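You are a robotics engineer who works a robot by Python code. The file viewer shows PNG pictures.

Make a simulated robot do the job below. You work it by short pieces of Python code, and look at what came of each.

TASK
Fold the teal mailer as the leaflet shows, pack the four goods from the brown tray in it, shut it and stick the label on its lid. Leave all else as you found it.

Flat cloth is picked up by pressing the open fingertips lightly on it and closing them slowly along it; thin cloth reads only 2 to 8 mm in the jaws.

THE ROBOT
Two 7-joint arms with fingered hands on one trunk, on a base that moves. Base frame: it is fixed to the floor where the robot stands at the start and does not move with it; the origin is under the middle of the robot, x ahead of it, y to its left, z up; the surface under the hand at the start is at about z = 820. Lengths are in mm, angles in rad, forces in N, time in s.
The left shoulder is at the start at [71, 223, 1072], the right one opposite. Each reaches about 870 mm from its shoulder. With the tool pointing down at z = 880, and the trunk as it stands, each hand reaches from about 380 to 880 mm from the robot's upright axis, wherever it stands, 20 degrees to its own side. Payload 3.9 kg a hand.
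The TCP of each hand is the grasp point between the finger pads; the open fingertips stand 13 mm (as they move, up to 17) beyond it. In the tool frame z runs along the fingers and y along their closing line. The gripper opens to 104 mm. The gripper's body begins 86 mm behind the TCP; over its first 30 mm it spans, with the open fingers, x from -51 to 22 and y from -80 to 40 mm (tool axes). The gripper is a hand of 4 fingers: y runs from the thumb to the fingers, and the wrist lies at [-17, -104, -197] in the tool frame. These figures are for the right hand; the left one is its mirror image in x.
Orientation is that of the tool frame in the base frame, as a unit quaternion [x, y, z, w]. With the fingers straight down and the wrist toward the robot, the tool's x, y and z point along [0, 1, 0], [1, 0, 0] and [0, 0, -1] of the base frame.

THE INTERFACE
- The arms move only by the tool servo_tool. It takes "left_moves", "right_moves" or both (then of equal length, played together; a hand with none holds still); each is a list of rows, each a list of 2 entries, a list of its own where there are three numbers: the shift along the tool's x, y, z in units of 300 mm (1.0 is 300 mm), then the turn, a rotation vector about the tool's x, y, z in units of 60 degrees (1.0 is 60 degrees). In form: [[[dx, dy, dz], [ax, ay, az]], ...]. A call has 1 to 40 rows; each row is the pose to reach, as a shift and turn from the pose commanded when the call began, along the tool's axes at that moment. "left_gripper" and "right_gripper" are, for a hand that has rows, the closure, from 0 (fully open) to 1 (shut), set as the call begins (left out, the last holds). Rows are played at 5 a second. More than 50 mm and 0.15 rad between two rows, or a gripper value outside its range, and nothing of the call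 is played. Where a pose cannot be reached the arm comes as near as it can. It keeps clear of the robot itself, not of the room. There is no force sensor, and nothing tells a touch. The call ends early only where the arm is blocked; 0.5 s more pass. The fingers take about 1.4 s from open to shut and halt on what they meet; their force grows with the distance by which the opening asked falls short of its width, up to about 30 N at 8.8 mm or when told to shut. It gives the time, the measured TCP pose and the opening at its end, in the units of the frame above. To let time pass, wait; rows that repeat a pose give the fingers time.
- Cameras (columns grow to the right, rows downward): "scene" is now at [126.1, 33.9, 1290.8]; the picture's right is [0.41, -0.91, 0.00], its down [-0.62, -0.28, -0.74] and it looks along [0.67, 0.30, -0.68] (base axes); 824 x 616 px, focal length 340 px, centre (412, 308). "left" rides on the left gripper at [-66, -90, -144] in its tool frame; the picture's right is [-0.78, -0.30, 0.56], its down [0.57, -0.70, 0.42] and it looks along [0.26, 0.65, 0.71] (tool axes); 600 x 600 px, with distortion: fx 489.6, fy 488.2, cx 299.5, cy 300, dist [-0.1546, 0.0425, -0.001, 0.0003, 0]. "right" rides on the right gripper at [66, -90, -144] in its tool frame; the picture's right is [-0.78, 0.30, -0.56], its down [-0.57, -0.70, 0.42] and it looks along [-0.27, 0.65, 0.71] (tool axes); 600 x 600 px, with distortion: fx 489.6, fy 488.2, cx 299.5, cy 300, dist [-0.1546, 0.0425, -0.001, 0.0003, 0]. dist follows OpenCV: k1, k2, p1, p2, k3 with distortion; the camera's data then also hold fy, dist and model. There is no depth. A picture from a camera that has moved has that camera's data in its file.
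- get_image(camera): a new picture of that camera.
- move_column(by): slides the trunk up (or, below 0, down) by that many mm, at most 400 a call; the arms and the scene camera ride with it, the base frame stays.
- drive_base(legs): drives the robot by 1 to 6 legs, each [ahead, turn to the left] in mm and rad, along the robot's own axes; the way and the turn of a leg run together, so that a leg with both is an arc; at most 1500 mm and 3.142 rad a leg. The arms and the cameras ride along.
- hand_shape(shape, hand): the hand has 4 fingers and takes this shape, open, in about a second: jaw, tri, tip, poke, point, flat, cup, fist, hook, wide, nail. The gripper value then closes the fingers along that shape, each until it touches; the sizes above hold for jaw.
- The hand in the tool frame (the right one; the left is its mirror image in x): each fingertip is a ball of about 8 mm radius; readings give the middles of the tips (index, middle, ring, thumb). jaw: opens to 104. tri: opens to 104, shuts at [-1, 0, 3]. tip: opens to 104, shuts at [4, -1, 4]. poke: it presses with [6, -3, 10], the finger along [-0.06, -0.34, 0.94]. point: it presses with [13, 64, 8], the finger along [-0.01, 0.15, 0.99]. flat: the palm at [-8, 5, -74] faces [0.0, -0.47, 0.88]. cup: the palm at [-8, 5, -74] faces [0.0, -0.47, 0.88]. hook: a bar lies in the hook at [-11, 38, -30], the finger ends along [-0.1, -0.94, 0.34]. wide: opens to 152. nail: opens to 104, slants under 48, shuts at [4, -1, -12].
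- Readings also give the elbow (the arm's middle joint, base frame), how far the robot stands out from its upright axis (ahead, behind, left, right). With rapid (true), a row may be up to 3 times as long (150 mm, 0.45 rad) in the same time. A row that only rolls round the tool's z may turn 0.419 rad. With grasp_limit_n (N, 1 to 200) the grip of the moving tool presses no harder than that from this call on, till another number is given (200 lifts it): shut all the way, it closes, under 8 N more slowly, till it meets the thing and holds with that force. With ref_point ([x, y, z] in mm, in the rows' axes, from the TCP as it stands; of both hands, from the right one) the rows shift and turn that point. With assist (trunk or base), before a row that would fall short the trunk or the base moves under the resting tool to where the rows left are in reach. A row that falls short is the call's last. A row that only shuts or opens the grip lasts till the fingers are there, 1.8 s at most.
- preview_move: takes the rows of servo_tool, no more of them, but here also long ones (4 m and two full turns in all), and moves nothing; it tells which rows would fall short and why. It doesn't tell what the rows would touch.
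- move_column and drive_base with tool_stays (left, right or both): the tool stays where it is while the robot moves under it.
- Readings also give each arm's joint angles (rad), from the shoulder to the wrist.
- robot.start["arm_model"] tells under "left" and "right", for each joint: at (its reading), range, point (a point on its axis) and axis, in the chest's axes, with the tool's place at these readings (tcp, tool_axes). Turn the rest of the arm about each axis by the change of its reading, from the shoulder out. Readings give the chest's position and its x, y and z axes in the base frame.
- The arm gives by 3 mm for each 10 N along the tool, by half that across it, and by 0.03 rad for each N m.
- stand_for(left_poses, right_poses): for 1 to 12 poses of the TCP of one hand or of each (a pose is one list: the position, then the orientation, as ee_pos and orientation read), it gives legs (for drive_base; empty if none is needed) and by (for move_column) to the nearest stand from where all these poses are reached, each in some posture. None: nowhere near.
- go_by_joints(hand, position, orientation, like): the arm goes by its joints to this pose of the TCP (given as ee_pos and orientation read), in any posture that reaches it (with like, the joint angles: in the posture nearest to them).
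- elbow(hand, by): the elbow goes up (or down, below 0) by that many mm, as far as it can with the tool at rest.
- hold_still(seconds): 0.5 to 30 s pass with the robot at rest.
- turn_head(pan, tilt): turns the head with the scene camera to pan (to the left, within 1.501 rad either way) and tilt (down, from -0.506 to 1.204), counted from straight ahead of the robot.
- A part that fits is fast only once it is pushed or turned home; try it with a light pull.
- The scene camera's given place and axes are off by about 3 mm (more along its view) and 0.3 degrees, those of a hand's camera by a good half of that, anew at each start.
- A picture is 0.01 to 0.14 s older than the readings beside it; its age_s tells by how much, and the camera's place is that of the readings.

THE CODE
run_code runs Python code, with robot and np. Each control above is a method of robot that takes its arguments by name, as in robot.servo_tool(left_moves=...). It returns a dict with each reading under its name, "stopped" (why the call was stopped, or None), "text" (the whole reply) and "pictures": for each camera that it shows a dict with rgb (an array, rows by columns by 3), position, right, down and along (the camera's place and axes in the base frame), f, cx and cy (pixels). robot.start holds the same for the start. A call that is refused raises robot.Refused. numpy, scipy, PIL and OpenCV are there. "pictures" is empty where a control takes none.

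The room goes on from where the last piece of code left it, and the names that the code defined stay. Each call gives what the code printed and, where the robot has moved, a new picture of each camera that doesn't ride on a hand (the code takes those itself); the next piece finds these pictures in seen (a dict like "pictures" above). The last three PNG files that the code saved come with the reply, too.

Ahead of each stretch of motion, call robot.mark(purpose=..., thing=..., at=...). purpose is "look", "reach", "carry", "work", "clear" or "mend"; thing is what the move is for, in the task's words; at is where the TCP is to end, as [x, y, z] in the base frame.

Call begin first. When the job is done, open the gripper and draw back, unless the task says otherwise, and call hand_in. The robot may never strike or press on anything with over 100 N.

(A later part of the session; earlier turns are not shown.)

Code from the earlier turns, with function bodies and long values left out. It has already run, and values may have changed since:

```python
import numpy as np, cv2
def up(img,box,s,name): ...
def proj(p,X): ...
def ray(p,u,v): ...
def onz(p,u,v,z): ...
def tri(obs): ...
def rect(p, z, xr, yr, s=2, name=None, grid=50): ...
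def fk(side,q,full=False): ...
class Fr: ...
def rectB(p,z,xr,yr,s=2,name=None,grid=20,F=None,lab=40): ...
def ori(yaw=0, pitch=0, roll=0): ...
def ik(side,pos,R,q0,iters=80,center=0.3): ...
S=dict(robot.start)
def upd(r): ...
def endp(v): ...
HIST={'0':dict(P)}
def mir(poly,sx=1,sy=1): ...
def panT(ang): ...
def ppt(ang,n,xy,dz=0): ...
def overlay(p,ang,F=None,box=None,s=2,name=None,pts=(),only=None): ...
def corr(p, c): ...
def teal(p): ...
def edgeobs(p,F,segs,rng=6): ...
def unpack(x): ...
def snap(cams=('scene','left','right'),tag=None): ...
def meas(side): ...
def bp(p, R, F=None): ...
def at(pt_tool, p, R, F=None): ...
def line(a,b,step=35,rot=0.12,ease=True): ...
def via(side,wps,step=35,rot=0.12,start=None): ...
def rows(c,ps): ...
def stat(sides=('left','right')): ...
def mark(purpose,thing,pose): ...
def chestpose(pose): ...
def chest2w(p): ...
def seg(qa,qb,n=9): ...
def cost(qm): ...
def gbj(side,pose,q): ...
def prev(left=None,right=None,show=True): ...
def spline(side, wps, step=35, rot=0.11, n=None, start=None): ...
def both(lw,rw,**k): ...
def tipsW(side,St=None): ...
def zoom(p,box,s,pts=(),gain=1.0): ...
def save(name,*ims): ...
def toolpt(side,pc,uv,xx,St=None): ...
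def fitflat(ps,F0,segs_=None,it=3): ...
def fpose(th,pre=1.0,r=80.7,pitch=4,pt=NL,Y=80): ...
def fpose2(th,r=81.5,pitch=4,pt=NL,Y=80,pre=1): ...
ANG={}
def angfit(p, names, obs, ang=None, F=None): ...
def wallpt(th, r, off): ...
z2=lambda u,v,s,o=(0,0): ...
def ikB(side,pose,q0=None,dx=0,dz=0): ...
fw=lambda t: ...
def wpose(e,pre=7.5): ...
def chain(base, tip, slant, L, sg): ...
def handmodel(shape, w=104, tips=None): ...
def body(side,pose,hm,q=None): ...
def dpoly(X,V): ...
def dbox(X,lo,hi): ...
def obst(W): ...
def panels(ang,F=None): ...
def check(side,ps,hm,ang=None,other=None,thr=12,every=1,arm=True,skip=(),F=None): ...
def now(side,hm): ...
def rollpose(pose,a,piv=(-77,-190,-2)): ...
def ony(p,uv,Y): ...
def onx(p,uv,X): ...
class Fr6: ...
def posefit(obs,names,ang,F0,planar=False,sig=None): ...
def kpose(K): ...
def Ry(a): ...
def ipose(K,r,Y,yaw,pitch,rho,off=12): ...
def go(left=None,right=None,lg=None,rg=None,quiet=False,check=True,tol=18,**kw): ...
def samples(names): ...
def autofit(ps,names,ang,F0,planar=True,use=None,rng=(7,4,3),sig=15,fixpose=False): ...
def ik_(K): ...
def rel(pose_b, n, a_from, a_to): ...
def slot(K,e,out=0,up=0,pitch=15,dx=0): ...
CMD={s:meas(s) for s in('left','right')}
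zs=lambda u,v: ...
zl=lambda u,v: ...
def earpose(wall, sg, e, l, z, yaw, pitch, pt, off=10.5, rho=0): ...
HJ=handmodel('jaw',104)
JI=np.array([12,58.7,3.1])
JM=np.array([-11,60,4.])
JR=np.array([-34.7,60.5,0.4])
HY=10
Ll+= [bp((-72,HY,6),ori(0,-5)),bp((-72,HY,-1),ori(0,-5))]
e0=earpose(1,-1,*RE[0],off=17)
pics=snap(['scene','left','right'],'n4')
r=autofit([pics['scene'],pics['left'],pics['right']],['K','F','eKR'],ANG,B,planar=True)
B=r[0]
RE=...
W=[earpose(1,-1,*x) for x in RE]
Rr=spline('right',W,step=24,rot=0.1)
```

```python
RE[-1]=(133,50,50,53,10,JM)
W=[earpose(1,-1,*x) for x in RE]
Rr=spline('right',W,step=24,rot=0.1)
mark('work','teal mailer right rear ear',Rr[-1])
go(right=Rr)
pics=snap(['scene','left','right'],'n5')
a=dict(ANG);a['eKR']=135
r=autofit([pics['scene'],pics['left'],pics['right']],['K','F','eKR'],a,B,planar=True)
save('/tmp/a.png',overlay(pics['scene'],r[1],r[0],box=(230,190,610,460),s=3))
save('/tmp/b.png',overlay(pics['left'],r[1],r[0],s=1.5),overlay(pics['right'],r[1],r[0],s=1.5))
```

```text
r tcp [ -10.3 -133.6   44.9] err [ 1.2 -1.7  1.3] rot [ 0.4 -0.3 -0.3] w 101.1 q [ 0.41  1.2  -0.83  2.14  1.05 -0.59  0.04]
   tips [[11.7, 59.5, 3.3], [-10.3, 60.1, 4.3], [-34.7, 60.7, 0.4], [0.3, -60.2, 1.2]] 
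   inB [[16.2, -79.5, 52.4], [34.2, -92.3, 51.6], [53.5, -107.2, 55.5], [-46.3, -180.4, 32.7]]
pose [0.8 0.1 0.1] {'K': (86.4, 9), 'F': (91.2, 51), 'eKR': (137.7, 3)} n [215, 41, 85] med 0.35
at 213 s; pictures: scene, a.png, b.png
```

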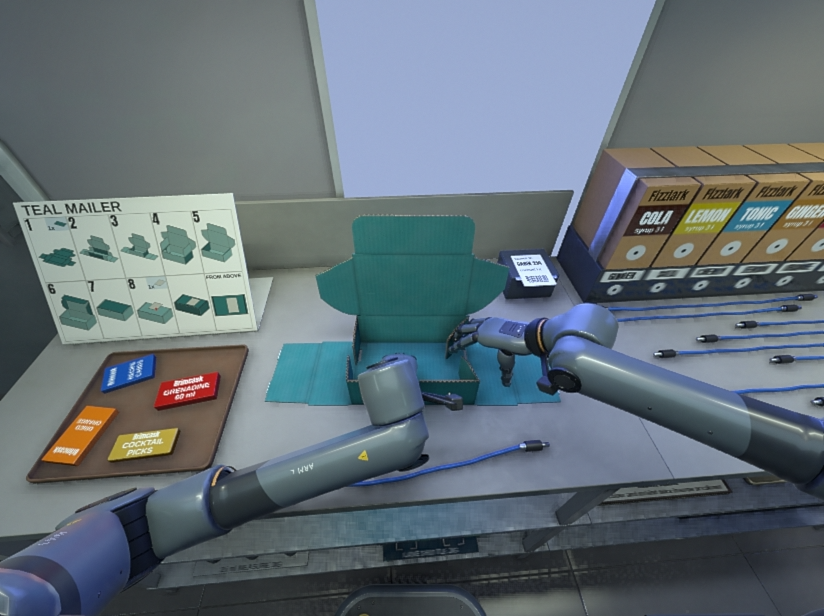

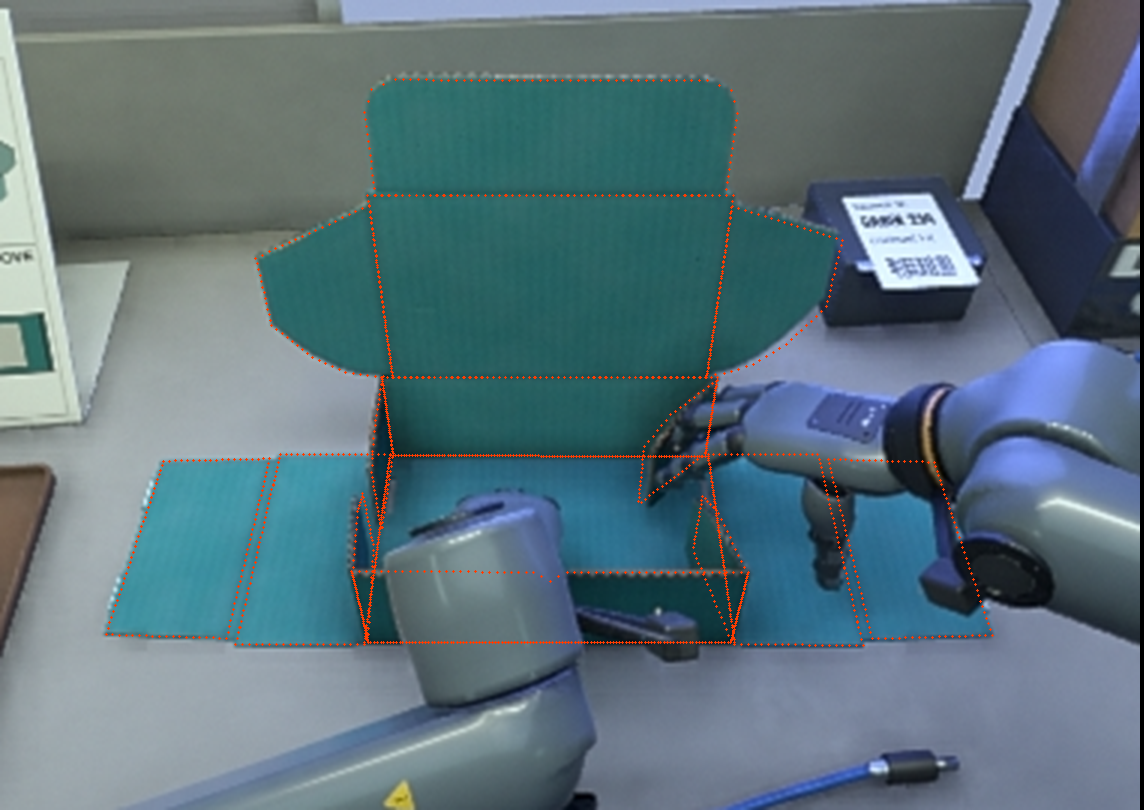

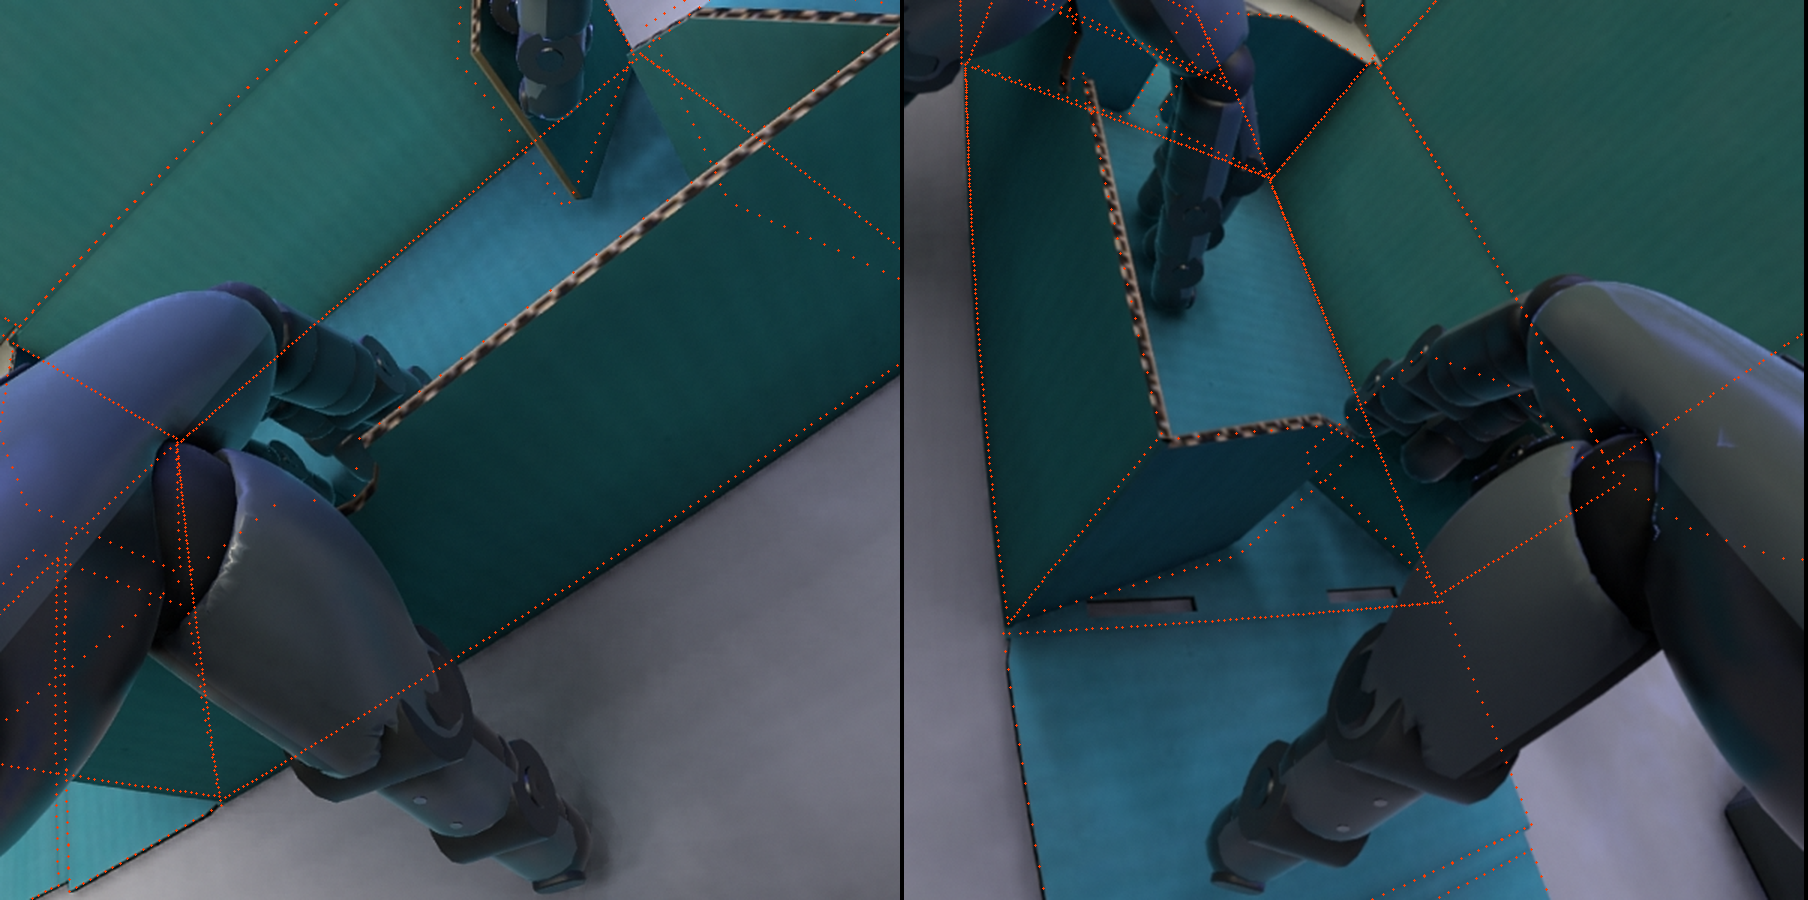

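```python
B=r[0]
p=pics['scene']
for uv in [(565,320),(655,353),(686,395),(545,446),(586,309)]:
    print(uv,np.round(B.l(onz(p,uv[0],uv[1],826))))
Rr=spline('right',[bp((-6,-165,46),ori(64,10)),bp((-15,-255,52),ori(80,10)),bp((-38,-405,42),ori(90,12))],step=40,rot=0.13)
a=dict(ANG);a['eKR']=92
check('right',Rr[2:],HJ,ang=a,thr=10,other=now('left',HJ))
mark('clear','teal mailer right rear ear',Rr[-1])
go(right=Rr)
upd(robot.hand_shape(shape='flat',hand='right'))
pics=snap(['scene','left','right'],'n6')
r=autofit([pics['scene'],pics['left'],pics['right']],['K','F','eKR'],a,B,planar=True)
save('/tmp/a.png',overlay(pics['scene'],r[1],r[0],box=(230,190,610,460),s=3))
save('/tmp/b.png',overlay(pics['left'],r[1],r[0],s=1.5),overlay(pics['right'],r[1],r[0],s=1.5))
stat(['right'])
```

```text
(565, 320) [ 139. -362.    4.]
(655, 353) [  42. -528.    4.]
(686, 395) [ -60. -538.    4.]
(545, 446) [-161. -233.    4.]
(586, 309) [ 176. -425.    4.]
right jm 0.5 {}
r tcp [ -38.3 -405.4   41.6] err [-0.3 -0.4 -0.4] rot [-0.1 -0.1 -0. ] w 101.0 q [ 0.45  1.29 -0.55  1.31  2.24 -1.46 -1.68]
   tips [[11.7, 59.5, 3.3], [-10.8, 60.4, 2.8], [-34.7, 60.7, 0.4], [0.3, -60.2, 1.2]] 
   inB [[-50.0, -346.5, 50.6], [-27.5, -345.7, 51.3], [-3.6, -346.0, 53.8], [-38.6, -464.1, 27.9]]
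pose [-0.5  0.6 -0.2] {'K': (84.4, 8), 'F': (80.2, 33), 'eKR': (91.9, 9)} n [260, 47, 165] med 0.45
r tcp [ -38.4 -405.2   41.7] err [-0.4 -0.2 -0.3] rot [-0.1 -0.1 -0.2] w 96.2 q [ 0.45  1.29 -0.55  1.31  2.24 -1.46 -1.68]
   tips [[15.8, 93.8, -20.9], [-11.5, 104.3, -17.9], [-37.5, 91.9, -18.0], [48.1, 52.0, -45.6]] 
   inB [[-53.9, -317.7, 81.5], [-26.6, -306.9, 80.8], [-0.6, -319.1, 78.3], [-86.4, -363.6, 97.0]]
at 216 s; pictures: scene, a.png, b.png
```

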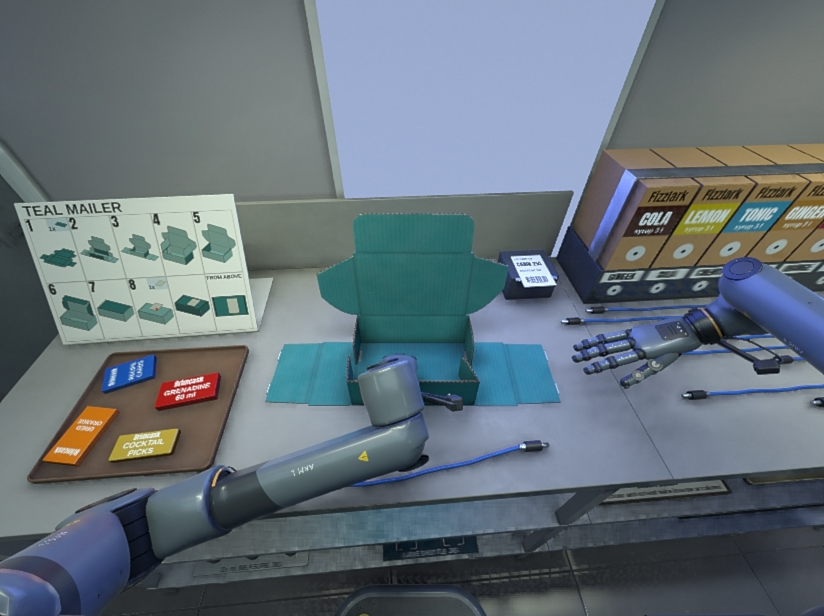

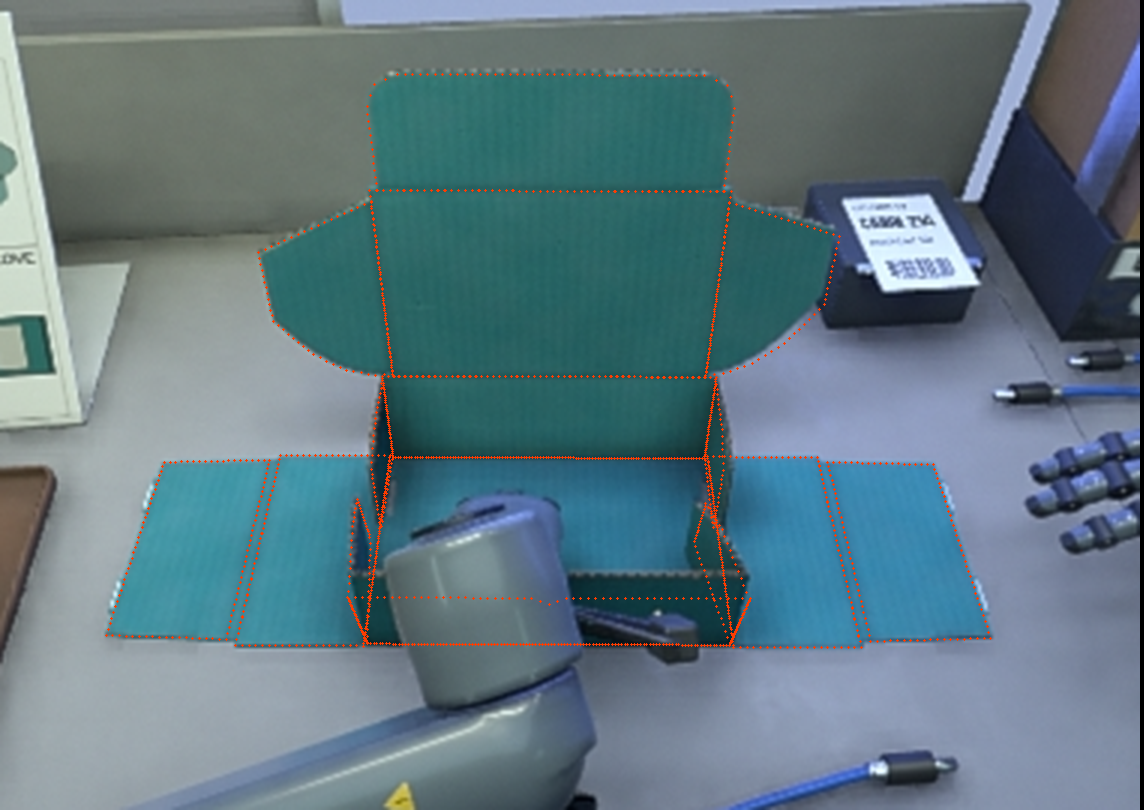

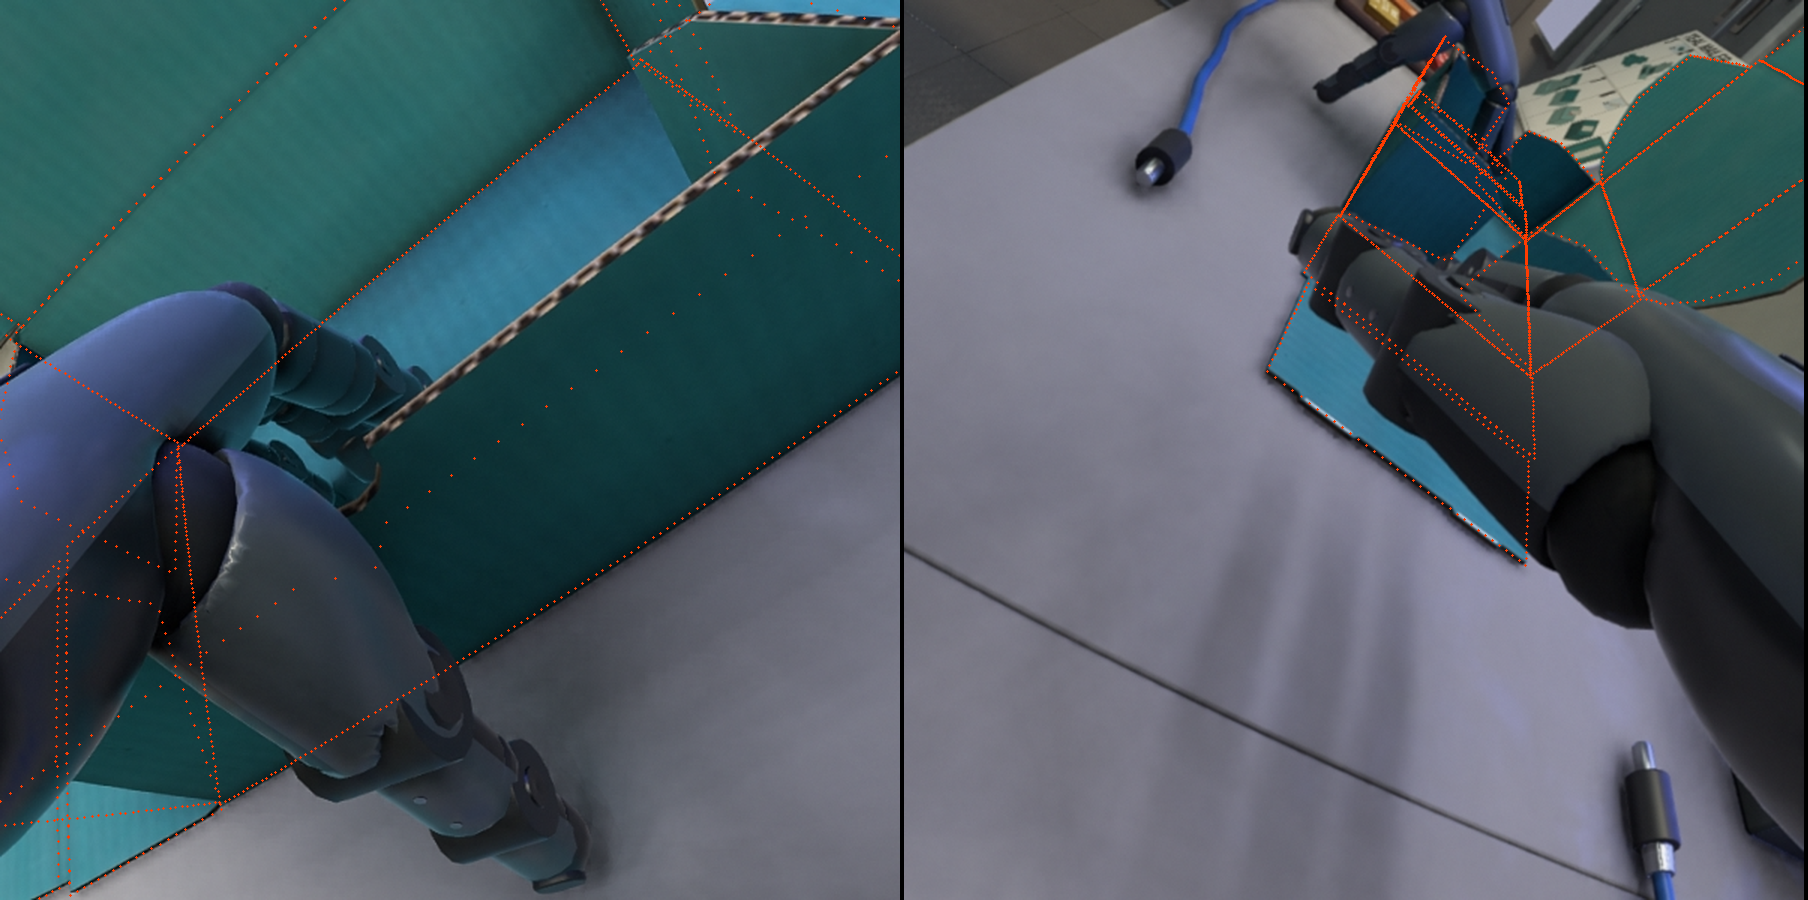

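```python
B=r[0]; ANG.update({'K':85,'F':91,'eKR':92})
RI=np.array([15.8,93.8,-20.9]);RM=np.array([-11.5,104.3,-17.9]);RR=np.array([-37.5,91.9,-18.0]);RT=np.array([48.1,52,-45.6])
HFR=handmodel('flat',tips=S['right_fingertips'])
HY=25
pin=bp((-76,HY,58),ori(0,5))
Ll=[bp((-73,13,24),ori(0,-2)),bp((-75,21,46),ori(0,2)),pin,pin,pin]
rdown=at(RM,(-28,-306,10.5),ori(90,12))
print(np.round(B.l(rdown[0])))
Rr=spline('right',[rdown],n=5)
check('right',Rr,HFR,ang=ANG,thr=10)
lift=[bp((-76+17.5*t,HY,58+50*t),ori(0,5-10*t)) for t in (0.2,0.55,0.85,1)]
prev(Ll+lift,Rr+[Rr[-1]]*4)
```

```text
[ -40. -404.  -29.]
right jm 0.51 {'table': (0, 'm2', 4)}
every row is in reach
at 216 s; pictures: scene
```

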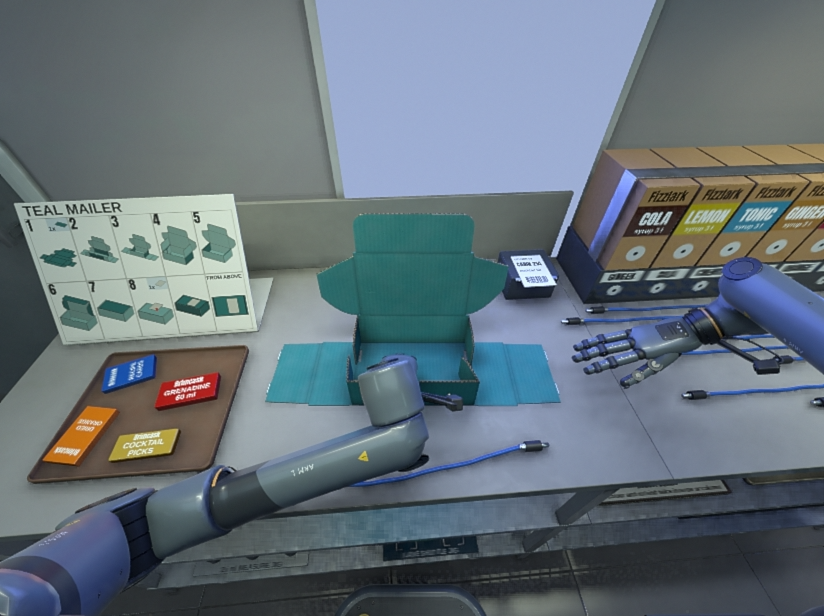

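```python
rdown=at(RM,(-28,-306,11.5),ori(90,12))
Ll=[bp((-73.5,13,38),ori(0,-1)),bp((-76,HY,56),ori(0,4)),pin,pin,pin,pin]
Rr=spline('right',[rdown],n=6)
mark('reach','teal mailer front wall',pin)
go(left=Ll,right=Rr,lg=1,grasp_limit_n=14)
pics=snap(['scene','left','right'],'n7')
r=autofit([pics['scene'],pics['left'],pics['right']],['K'],ANG,B,planar=True)
save('/tmp/a.png',overlay(pics['scene'],r[1],r[0],box=(230,190,610,460),s=3))
save('/tmp/b.png',overlay(pics['left'],r[1],r[0],s=1.5),overlay(pics['right'],r[1],r[0],s=1.5))
```

```text
l tcp [-76.2  24.2  60. ] err [-0.2 -0.8  2. ] rot [0.1 0.  0.1] w 45.4 q [ 0.38  0.56 -1.09  2.21 -0.1  -1.62  1.26]
   tips [[-8.6, 28.8, 3.2], [11.2, 25.9, 4.4], [32.5, 24.1, -0.3], [0.1, -35.0, 3.2]] 
   inB [[-47.2, 15.7, 59.3], [-50.0, 35.5, 57.8], [-52.3, 56.8, 62.4], [-110.8, 24.3, 53.7]]
r tcp [ -38.6 -404.   -27.7] err [ 0.9  0.3 -0. ] rot [0.1 0.2 0. ] w 96.2 q [ 0.45  1.17 -0.61  1.18  2.18 -1.42 -1.78]
   tips [[16.2, 95.6, -24.3], [-11.2, 104.5, -18.4], [-38.3, 96.3, -23.2], [40.1, 56.9, -47.1]] 
   inB [[-54.6, -315.6, 16.2], [-27.2, -305.7, 12.2], [-0.1, -314.7, 15.1], [-78.5, -358.3, 30.4]]
pose [-0.8 -0.4  0.1] {'K': (84.3, 17)} n [247, 78, 182] med 0.42
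at 220 s; pictures: scene, a.png, b.png
```

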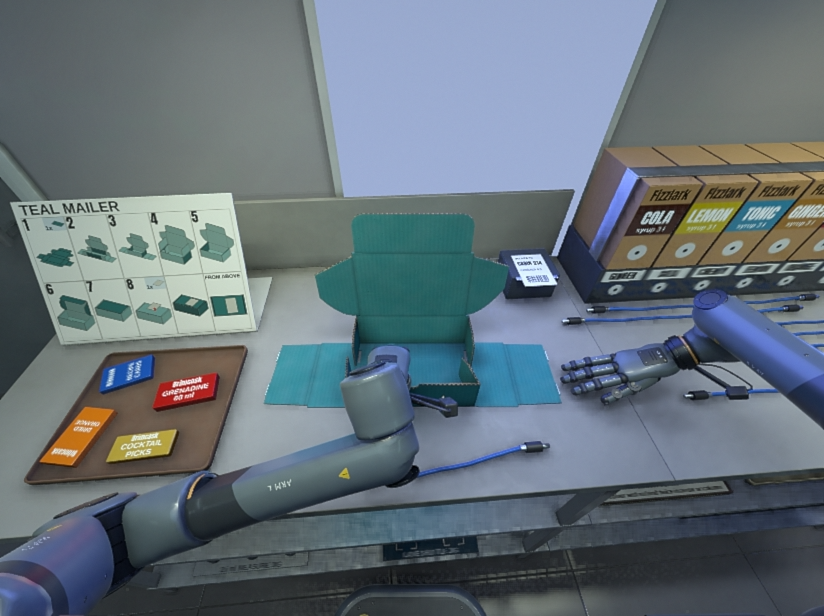

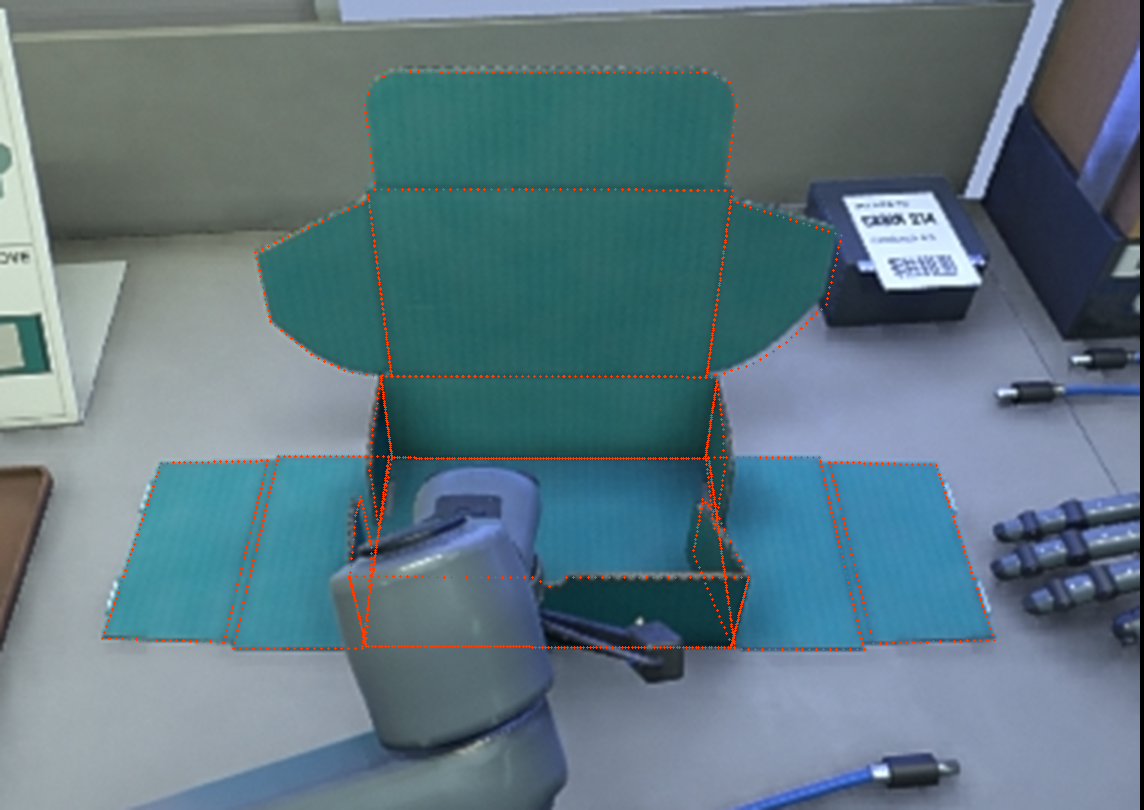

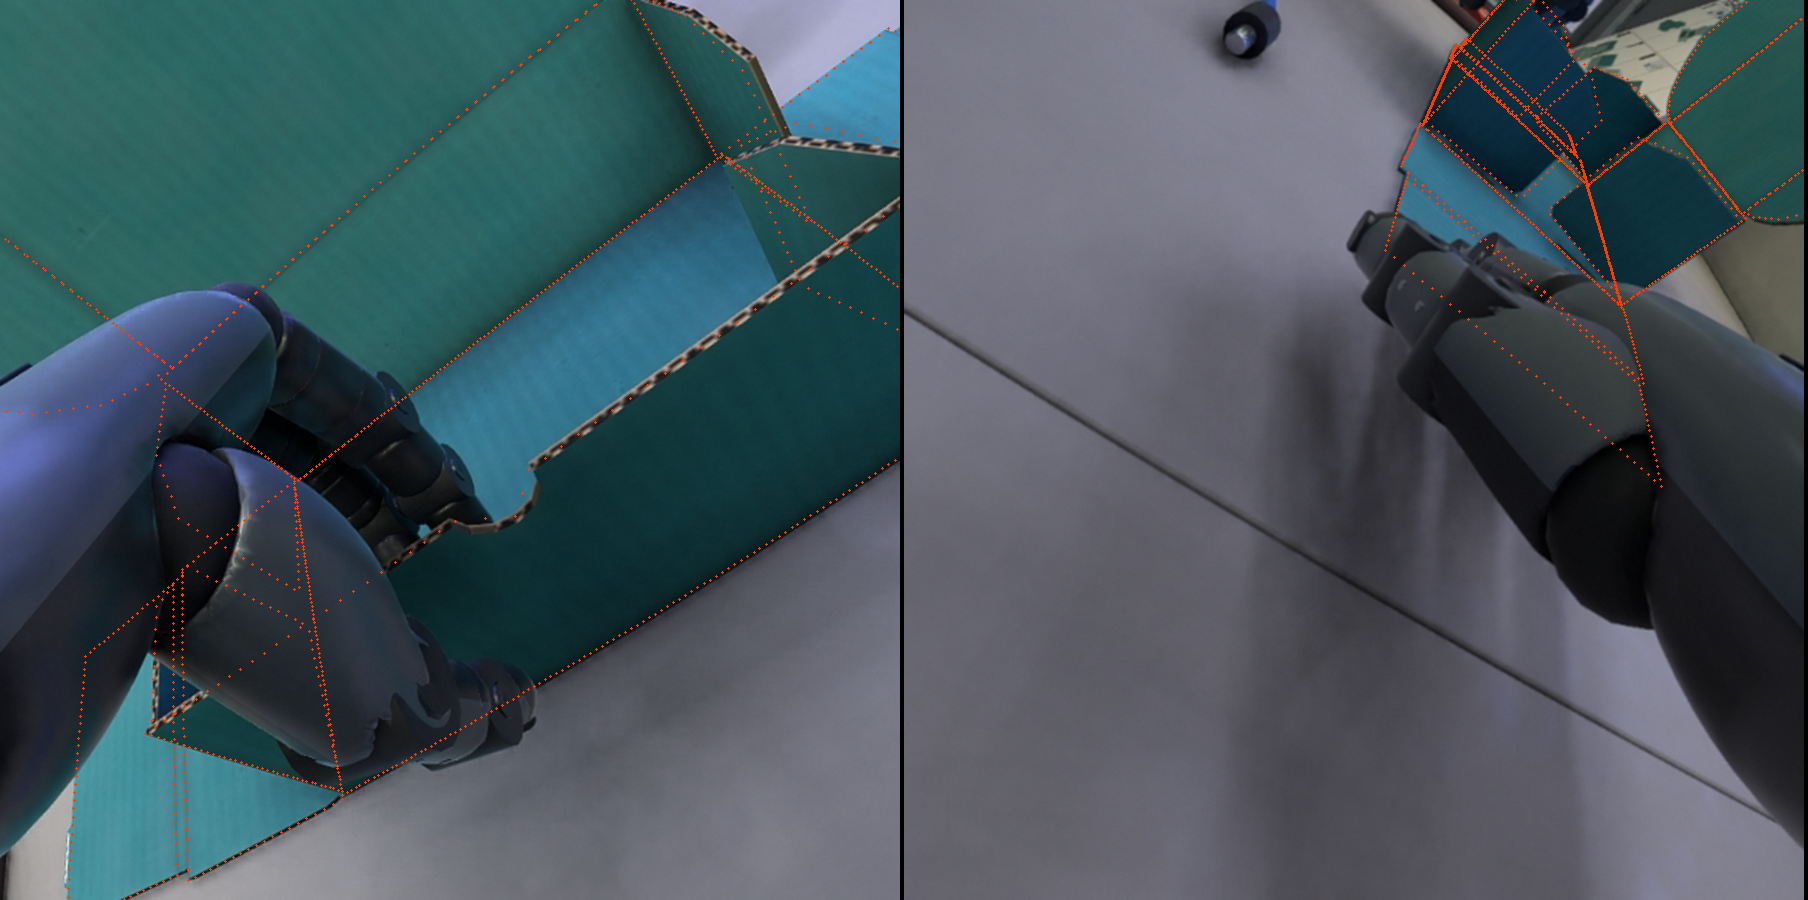

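```python
pics=snap(['left'],'n7b'); stat(); print(S['text'][:1500])
```

```text
l tcp [-76.2  24.2  60. ] err [-0.2 -0.8  2. ] rot [0.1 0.  0.1] w 45.4 q [ 0.38  0.56 -1.09  2.21 -0.1  -1.62  1.26]
   tips [[-8.6, 28.8, 3.2], [11.2, 25.9, 4.4], [32.5, 24.1, -0.3], [0.1, -35.0, 3.2]] 
   inB [[-47.2, 15.7, 59.3], [-50.0, 35.5, 57.8], [-52.3, 56.8, 62.4], [-110.8, 24.3, 53.7]]
r tcp [ -38.6 -404.   -27.7] err [ 0.9  0.3 -0. ] rot [0.1 0.2 0. ] w 96.2 q [ 0.45  1.17 -0.61  1.18  2.18 -1.42 -1.78]
   tips [[16.2, 95.6, -24.3], [-11.2, 104.5, -18.4], [-38.3, 96.3, -23.2], [40.1, 56.9, -47.1]] 
   inB [[-54.6, -315.6, 16.2], [-27.2, -305.7, 12.2], [-0.1, -314.7, 15.1], [-78.5, -358.3, 30.4]]
clock: 0.0
left_ee_pos: [444.5, 412.9, 1000.9]
left_orientation: [0.707, 0.707, 0.0, 0.001]
left_grip_width: 103.8
left_shape: jaw
left_fingertips: [[-11.8, 58.7, 2.8], [11.5, 59.6, 3.5], [34.8, 60.4, 0.1], [0.3, -60.5, 1.2]]
left_joint angles: [0.049, 1.03, 0.579, 2.314, 1.173, -1.801, 0.401]
left_elbow: [105.9, 478.5, 940.6]
right_ee_pos: [505.9, 14.8, 988.7]
right_orientation: [0.707, 0.707, 0.0, 0.0]
right_grip_width: 103.6
right_shape: jaw
right_fingertips: [[11.7, 59.0, 4.1], [-10.9, 59.7, 4.4], [-34.7, 58.9, 0.4], [-0.5, -60.3, 0.7]]
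right_joint angles: [1.546, 0.852, -1.025, 1.855, -1.988, 1.627, -1.871]
right_elbow: [348.1, -337.1, 1139.6]
trunk travel left (down, up): [-525.0, 415.0]
robot x, y, heading: [-2.6, 1.4, 0.003]
stands out: [582.0, 235.0, 555.0, 403.0]
chest position: [0.3, -0.6, 1072.4]
chest axes: [[1.0, 0.0, -0.0002], [0.0, 1.0, -0.0001], [0.0002, 0.0001, 1.0]]
head pan, tilt: [0.419, 0.744]
at 220 s; pictures: none, as the robot has not moved
```

```python
g=robot.get_image(camera='left'); print({k:v for k,v in g.items() if k not in('pictures',)})
```

```text
{'stopped': None, 'text': 'taken', 'taken': ''}
at 220 s; pictures: none, as the robot has not moved
```

```python
pics=snap(['scene','left'],'n7c')
print(S['clock'])
p=pics['left']
pp,RR_=meas('left')
pts=[pp+RR_@np.array(t) for t in [(0,-9,3),(0,-35,3.2),(-8.6,28.8,3.2),(-7,9,4)]]
save('/tmp/a.png',zoom(HIST['n7']['left'],(150,200,450,600),2.4,pts=pts,gain=1.5),zoom(p,(150,200,450,600),2.4,pts=pts,gain=1.5))
```

```text
218.9
at 220 s; pictures: a.png
```

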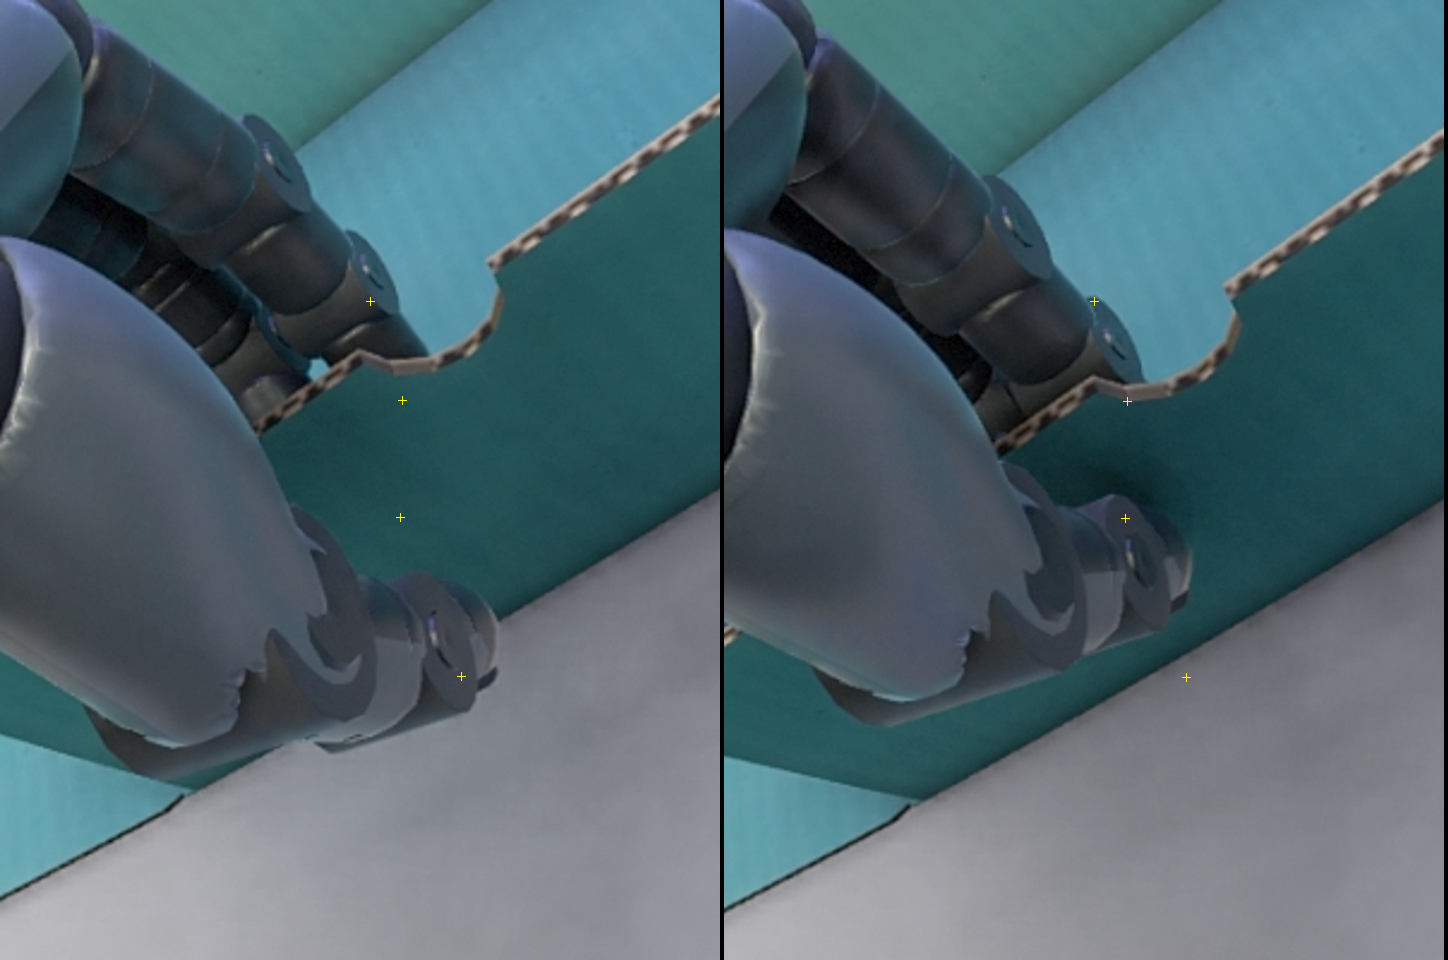

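```python
B=r[0]
lift=[rel(CMD['left'],1,0,0)] if False else None
p0=B.l(CMD['left'][0])
lift=[bp((p0[0]+17.5*t,p0[1],p0[2]+50*t),ori(0,5-10*t)) for t in (0.2,0.55,0.85,1)]
RM=np.array([-11.2,104.5,-18.4]);RI=np.array([16.2,95.6,-24.3]);RR=np.array([-38.3,96.3,-23.2]);RT=np.array([40.1,56.9,-47.1])
HFR=handmodel('flat',tips=S['right_fingertips'])
rdown=at(RM,(-28,-304,9.5),ori(90,12))
mark('work','teal mailer right side wall',lift[-1])
go(left=lift,right=[rdown]*4)
pics=snap(['scene','left','right'],'n8')
r6=autofit([pics['scene'],pics['left'],pics['right']],['K'],ANG,B,planar=False) if False else None
from PIL import Image
save('/tmp/a.png',zoom(pics['scene'],(230,190,610,460),3))
save('/tmp/b.png',zoom(pics['left'],(0,0,600,600),1.5),zoom(pics['right'],(0,0,600,600),1.5))
```

```text
l tcp [-58.8  25.3 110.2] err [-1.1 -0.2  2.2] rot [ 0.  -0.1 -0.1] w 0.0 q [ 0.51  0.47 -0.89  2.21  0.22 -1.82  1.14]
   tips [[-6.9, 2.1, 3.9], [11.0, 2.2, 3.3], [30.4, 2.4, 0.7], [-0.2, -10.4, 3.1]] 
   inB [[-57.0, 18.4, 106.1], [-56.8, 36.3, 106.7], [-56.4, 55.7, 109.3], [-69.4, 25.2, 108.0]]
r tcp [ -39.  -402.2  -31.4] err [ 0.2  0.2 -1.2] rot [ 0.1  0.2 -0.1] w 96.2 q [ 0.45  1.16 -0.61  1.18  2.17 -1.42 -1.79]
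   tips [[16.2, 95.6, -24.3], [-11.2, 104.5, -18.4], [-38.3, 96.3, -23.2], [40.1, 56.9, -47.1]] 
   inB [[-55.0, -313.8, 12.5], [-27.6, -303.9, 8.5], [-0.5, -313.0, 11.4], [-78.9, -356.4, 26.7]]
at 221 s; pictures: scene, a.png, b.png
```

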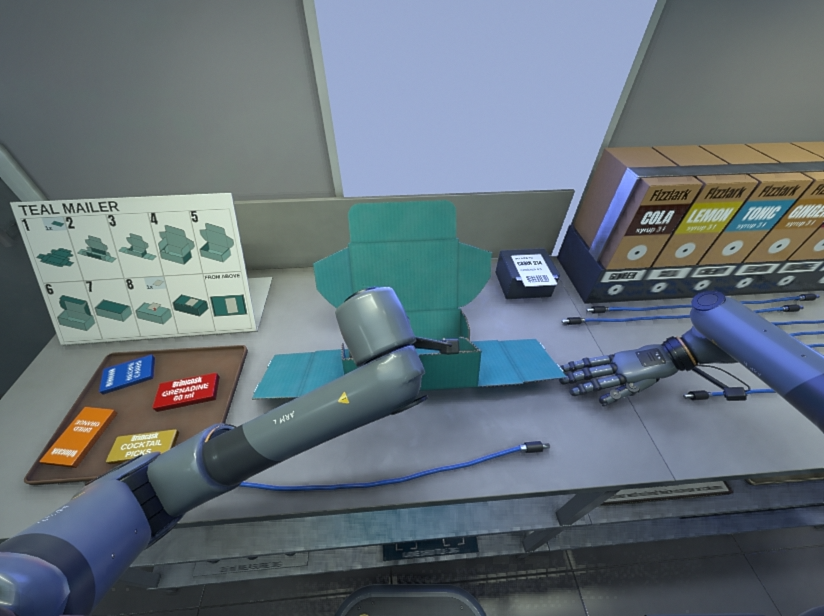

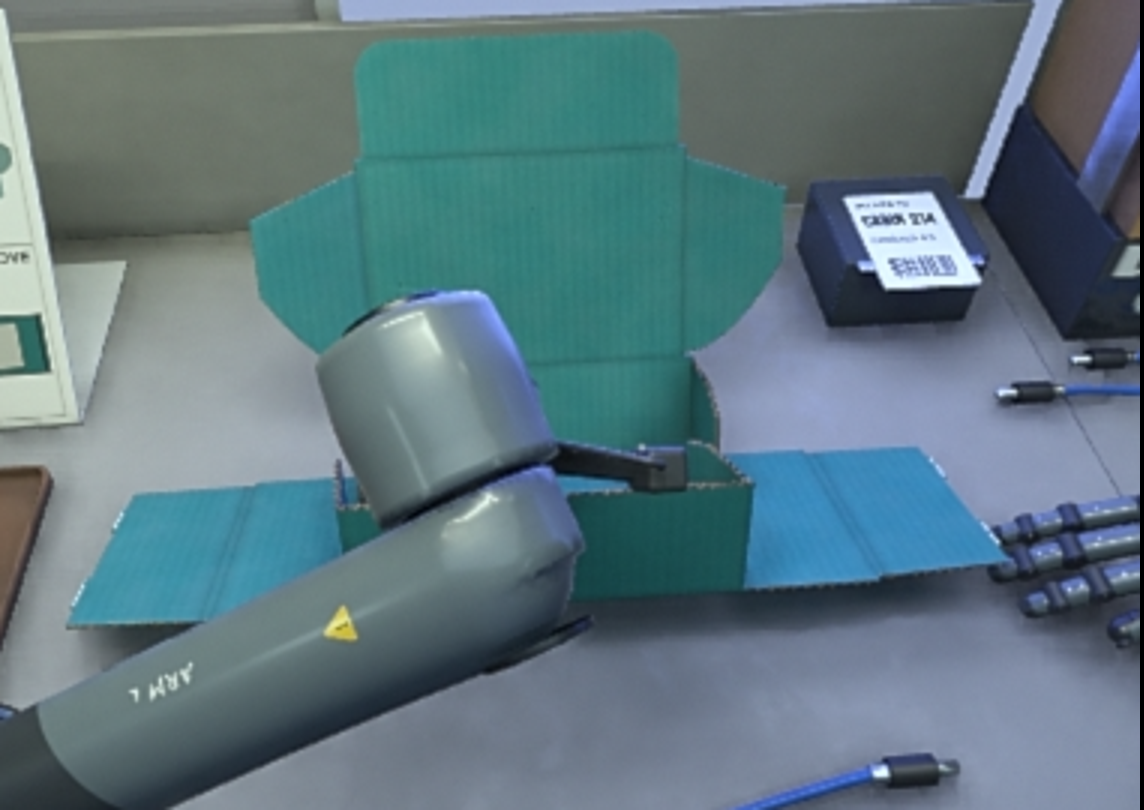

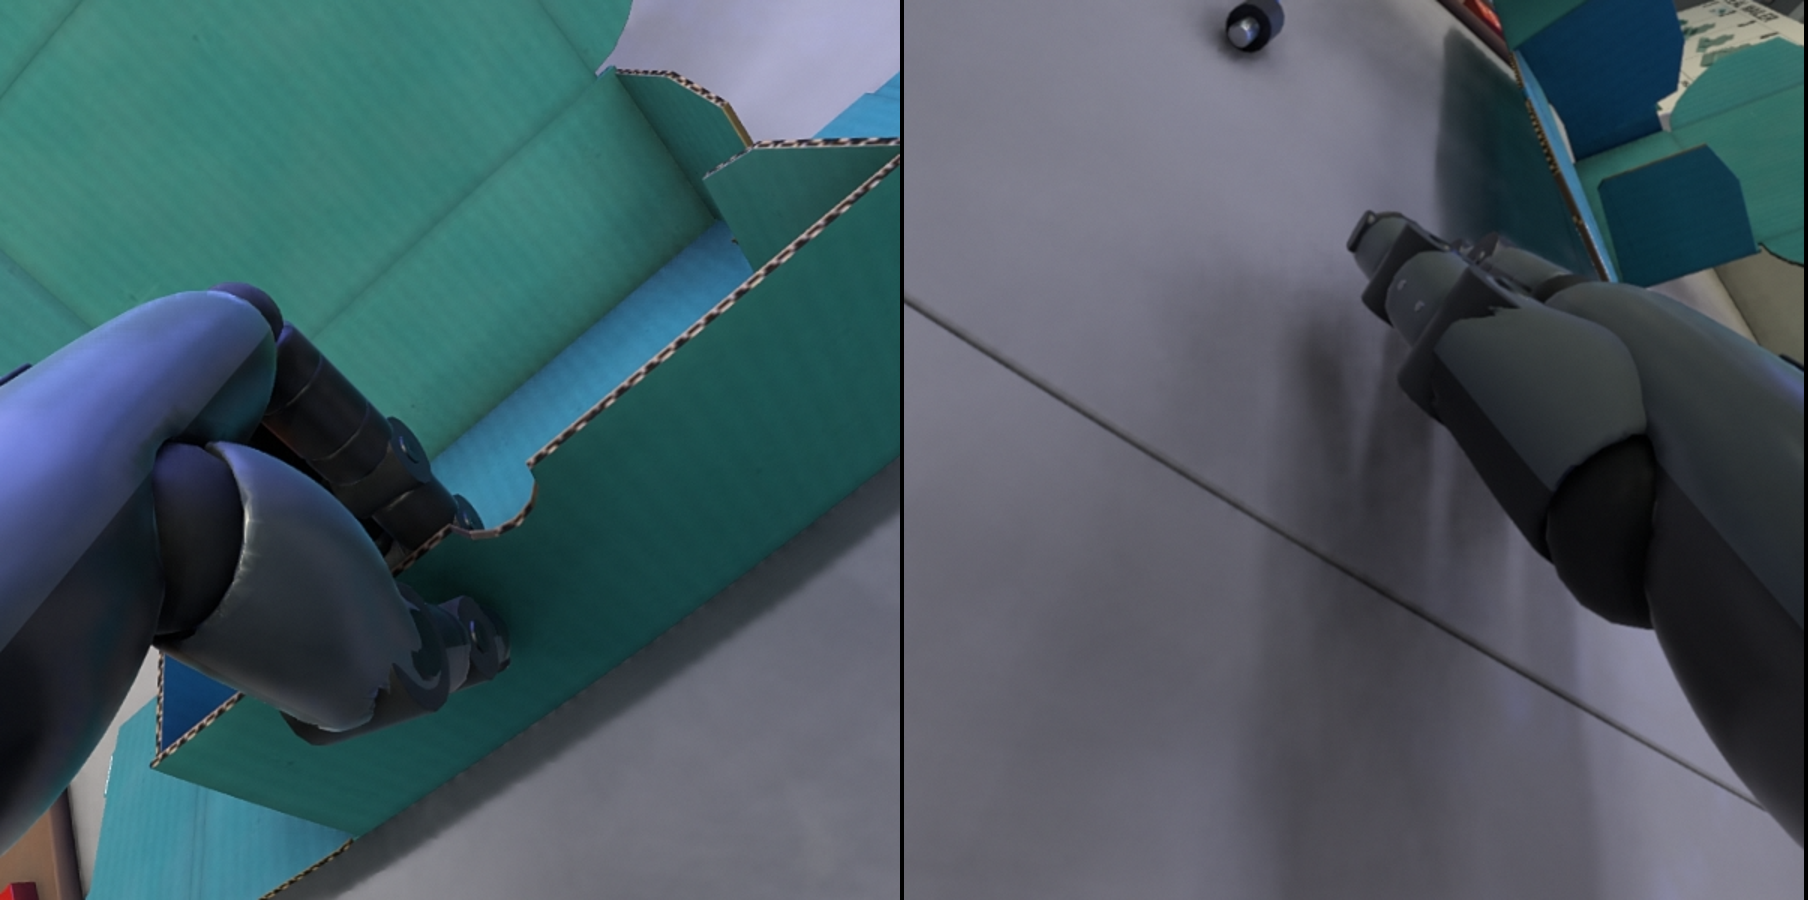

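```python
p=pics['scene']; o=(230,190)
obs=[(p,'iR',(-71.5,-285.5),z2(1008,564,3,o)),(p,'iR',(71.5,-285.5),z2(918,447,3,o)),(p,'iL',(-71.5,285.5),z2(68,627,3,o)),(p,'iL',(71.5,285.5),z2(132,494,3,o)),
(p,'F',(-157.8,-117.2),z2(753,485,3,o)),(p,'base',(-77,-119.7),z2(744,588,3,o)),(p,'sR',(-78.4,-202.5),z2(878,580,3,o)),
(pics['left'],'F',(-157.8,117.2),(152/1.5,766/1.5)),(pics['left'],'F',(-157.8,-10),(531/1.5,463/1.5)),(pics['left'],'base',(-77,119.7),(355/1.5,838/1.5)),
(p,'lid',(308.3,-109.7),z2(684,146,3,o)),(p,'lid',(308.3,109.7),z2(357,160,3,o)),(p,'K',(158.3,-117.2),z2(692,355,3,o))]
rr=posefit(obs,['F','K','lid'],ANG,B,planar=False); print(rr)
F6,A6=rr[0],rr[1]
for xy in [(-71.5,-285.5),(-28,-287),(0,-285.5),(71.5,-285.5)]:
    print(xy,np.round(B.l(F6.w(ppt(A6,'iR',xy)))))
save('/tmp/a.png',overlay(pics['scene'],A6,F6,box=(230,190,610,460),s=3))
save('/tmp/b.png',overlay(pics['left'],A6,F6,s=1.5),overlay(pics['right'],A6,F6,s=1.5))
```

```text
pose [-4.5  4.4 28.   0.6 20.5  5.1] {'F': 84.6, 'K': 83.5, 'lid': 0.4} res [-1.5, 0.2, -2.2, 0.5, 0.5, 0.3, 1.6, 0.2, 0.6, -0.6, 0.8, -0.0, 0.3, 0.1, -0.2, -0.1, -0.3, 0.4, 0.2, 0.0, 0.5, -0.2, -0.2, -0.7, -0.0, 0.0]
(<Fr6 object at 0x7f204bba5610>, {'F': 84.6, 'wL': 16, 'wR': 0, 'eKL': 90, 'eKR': 92, 'K': 83.5, 'lid': 0.4, 'eFL': 86, 'eFR': 104})
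(-71.5, -285.5) [ -47. -286.   50.]
(-28, -287) [  -6. -284.   35.]
(0, -285.5) [  20. -280.   25.]
(71.5, -285.5) [  87. -274.    0.]
at 221 s; pictures: a.png, b.png
```

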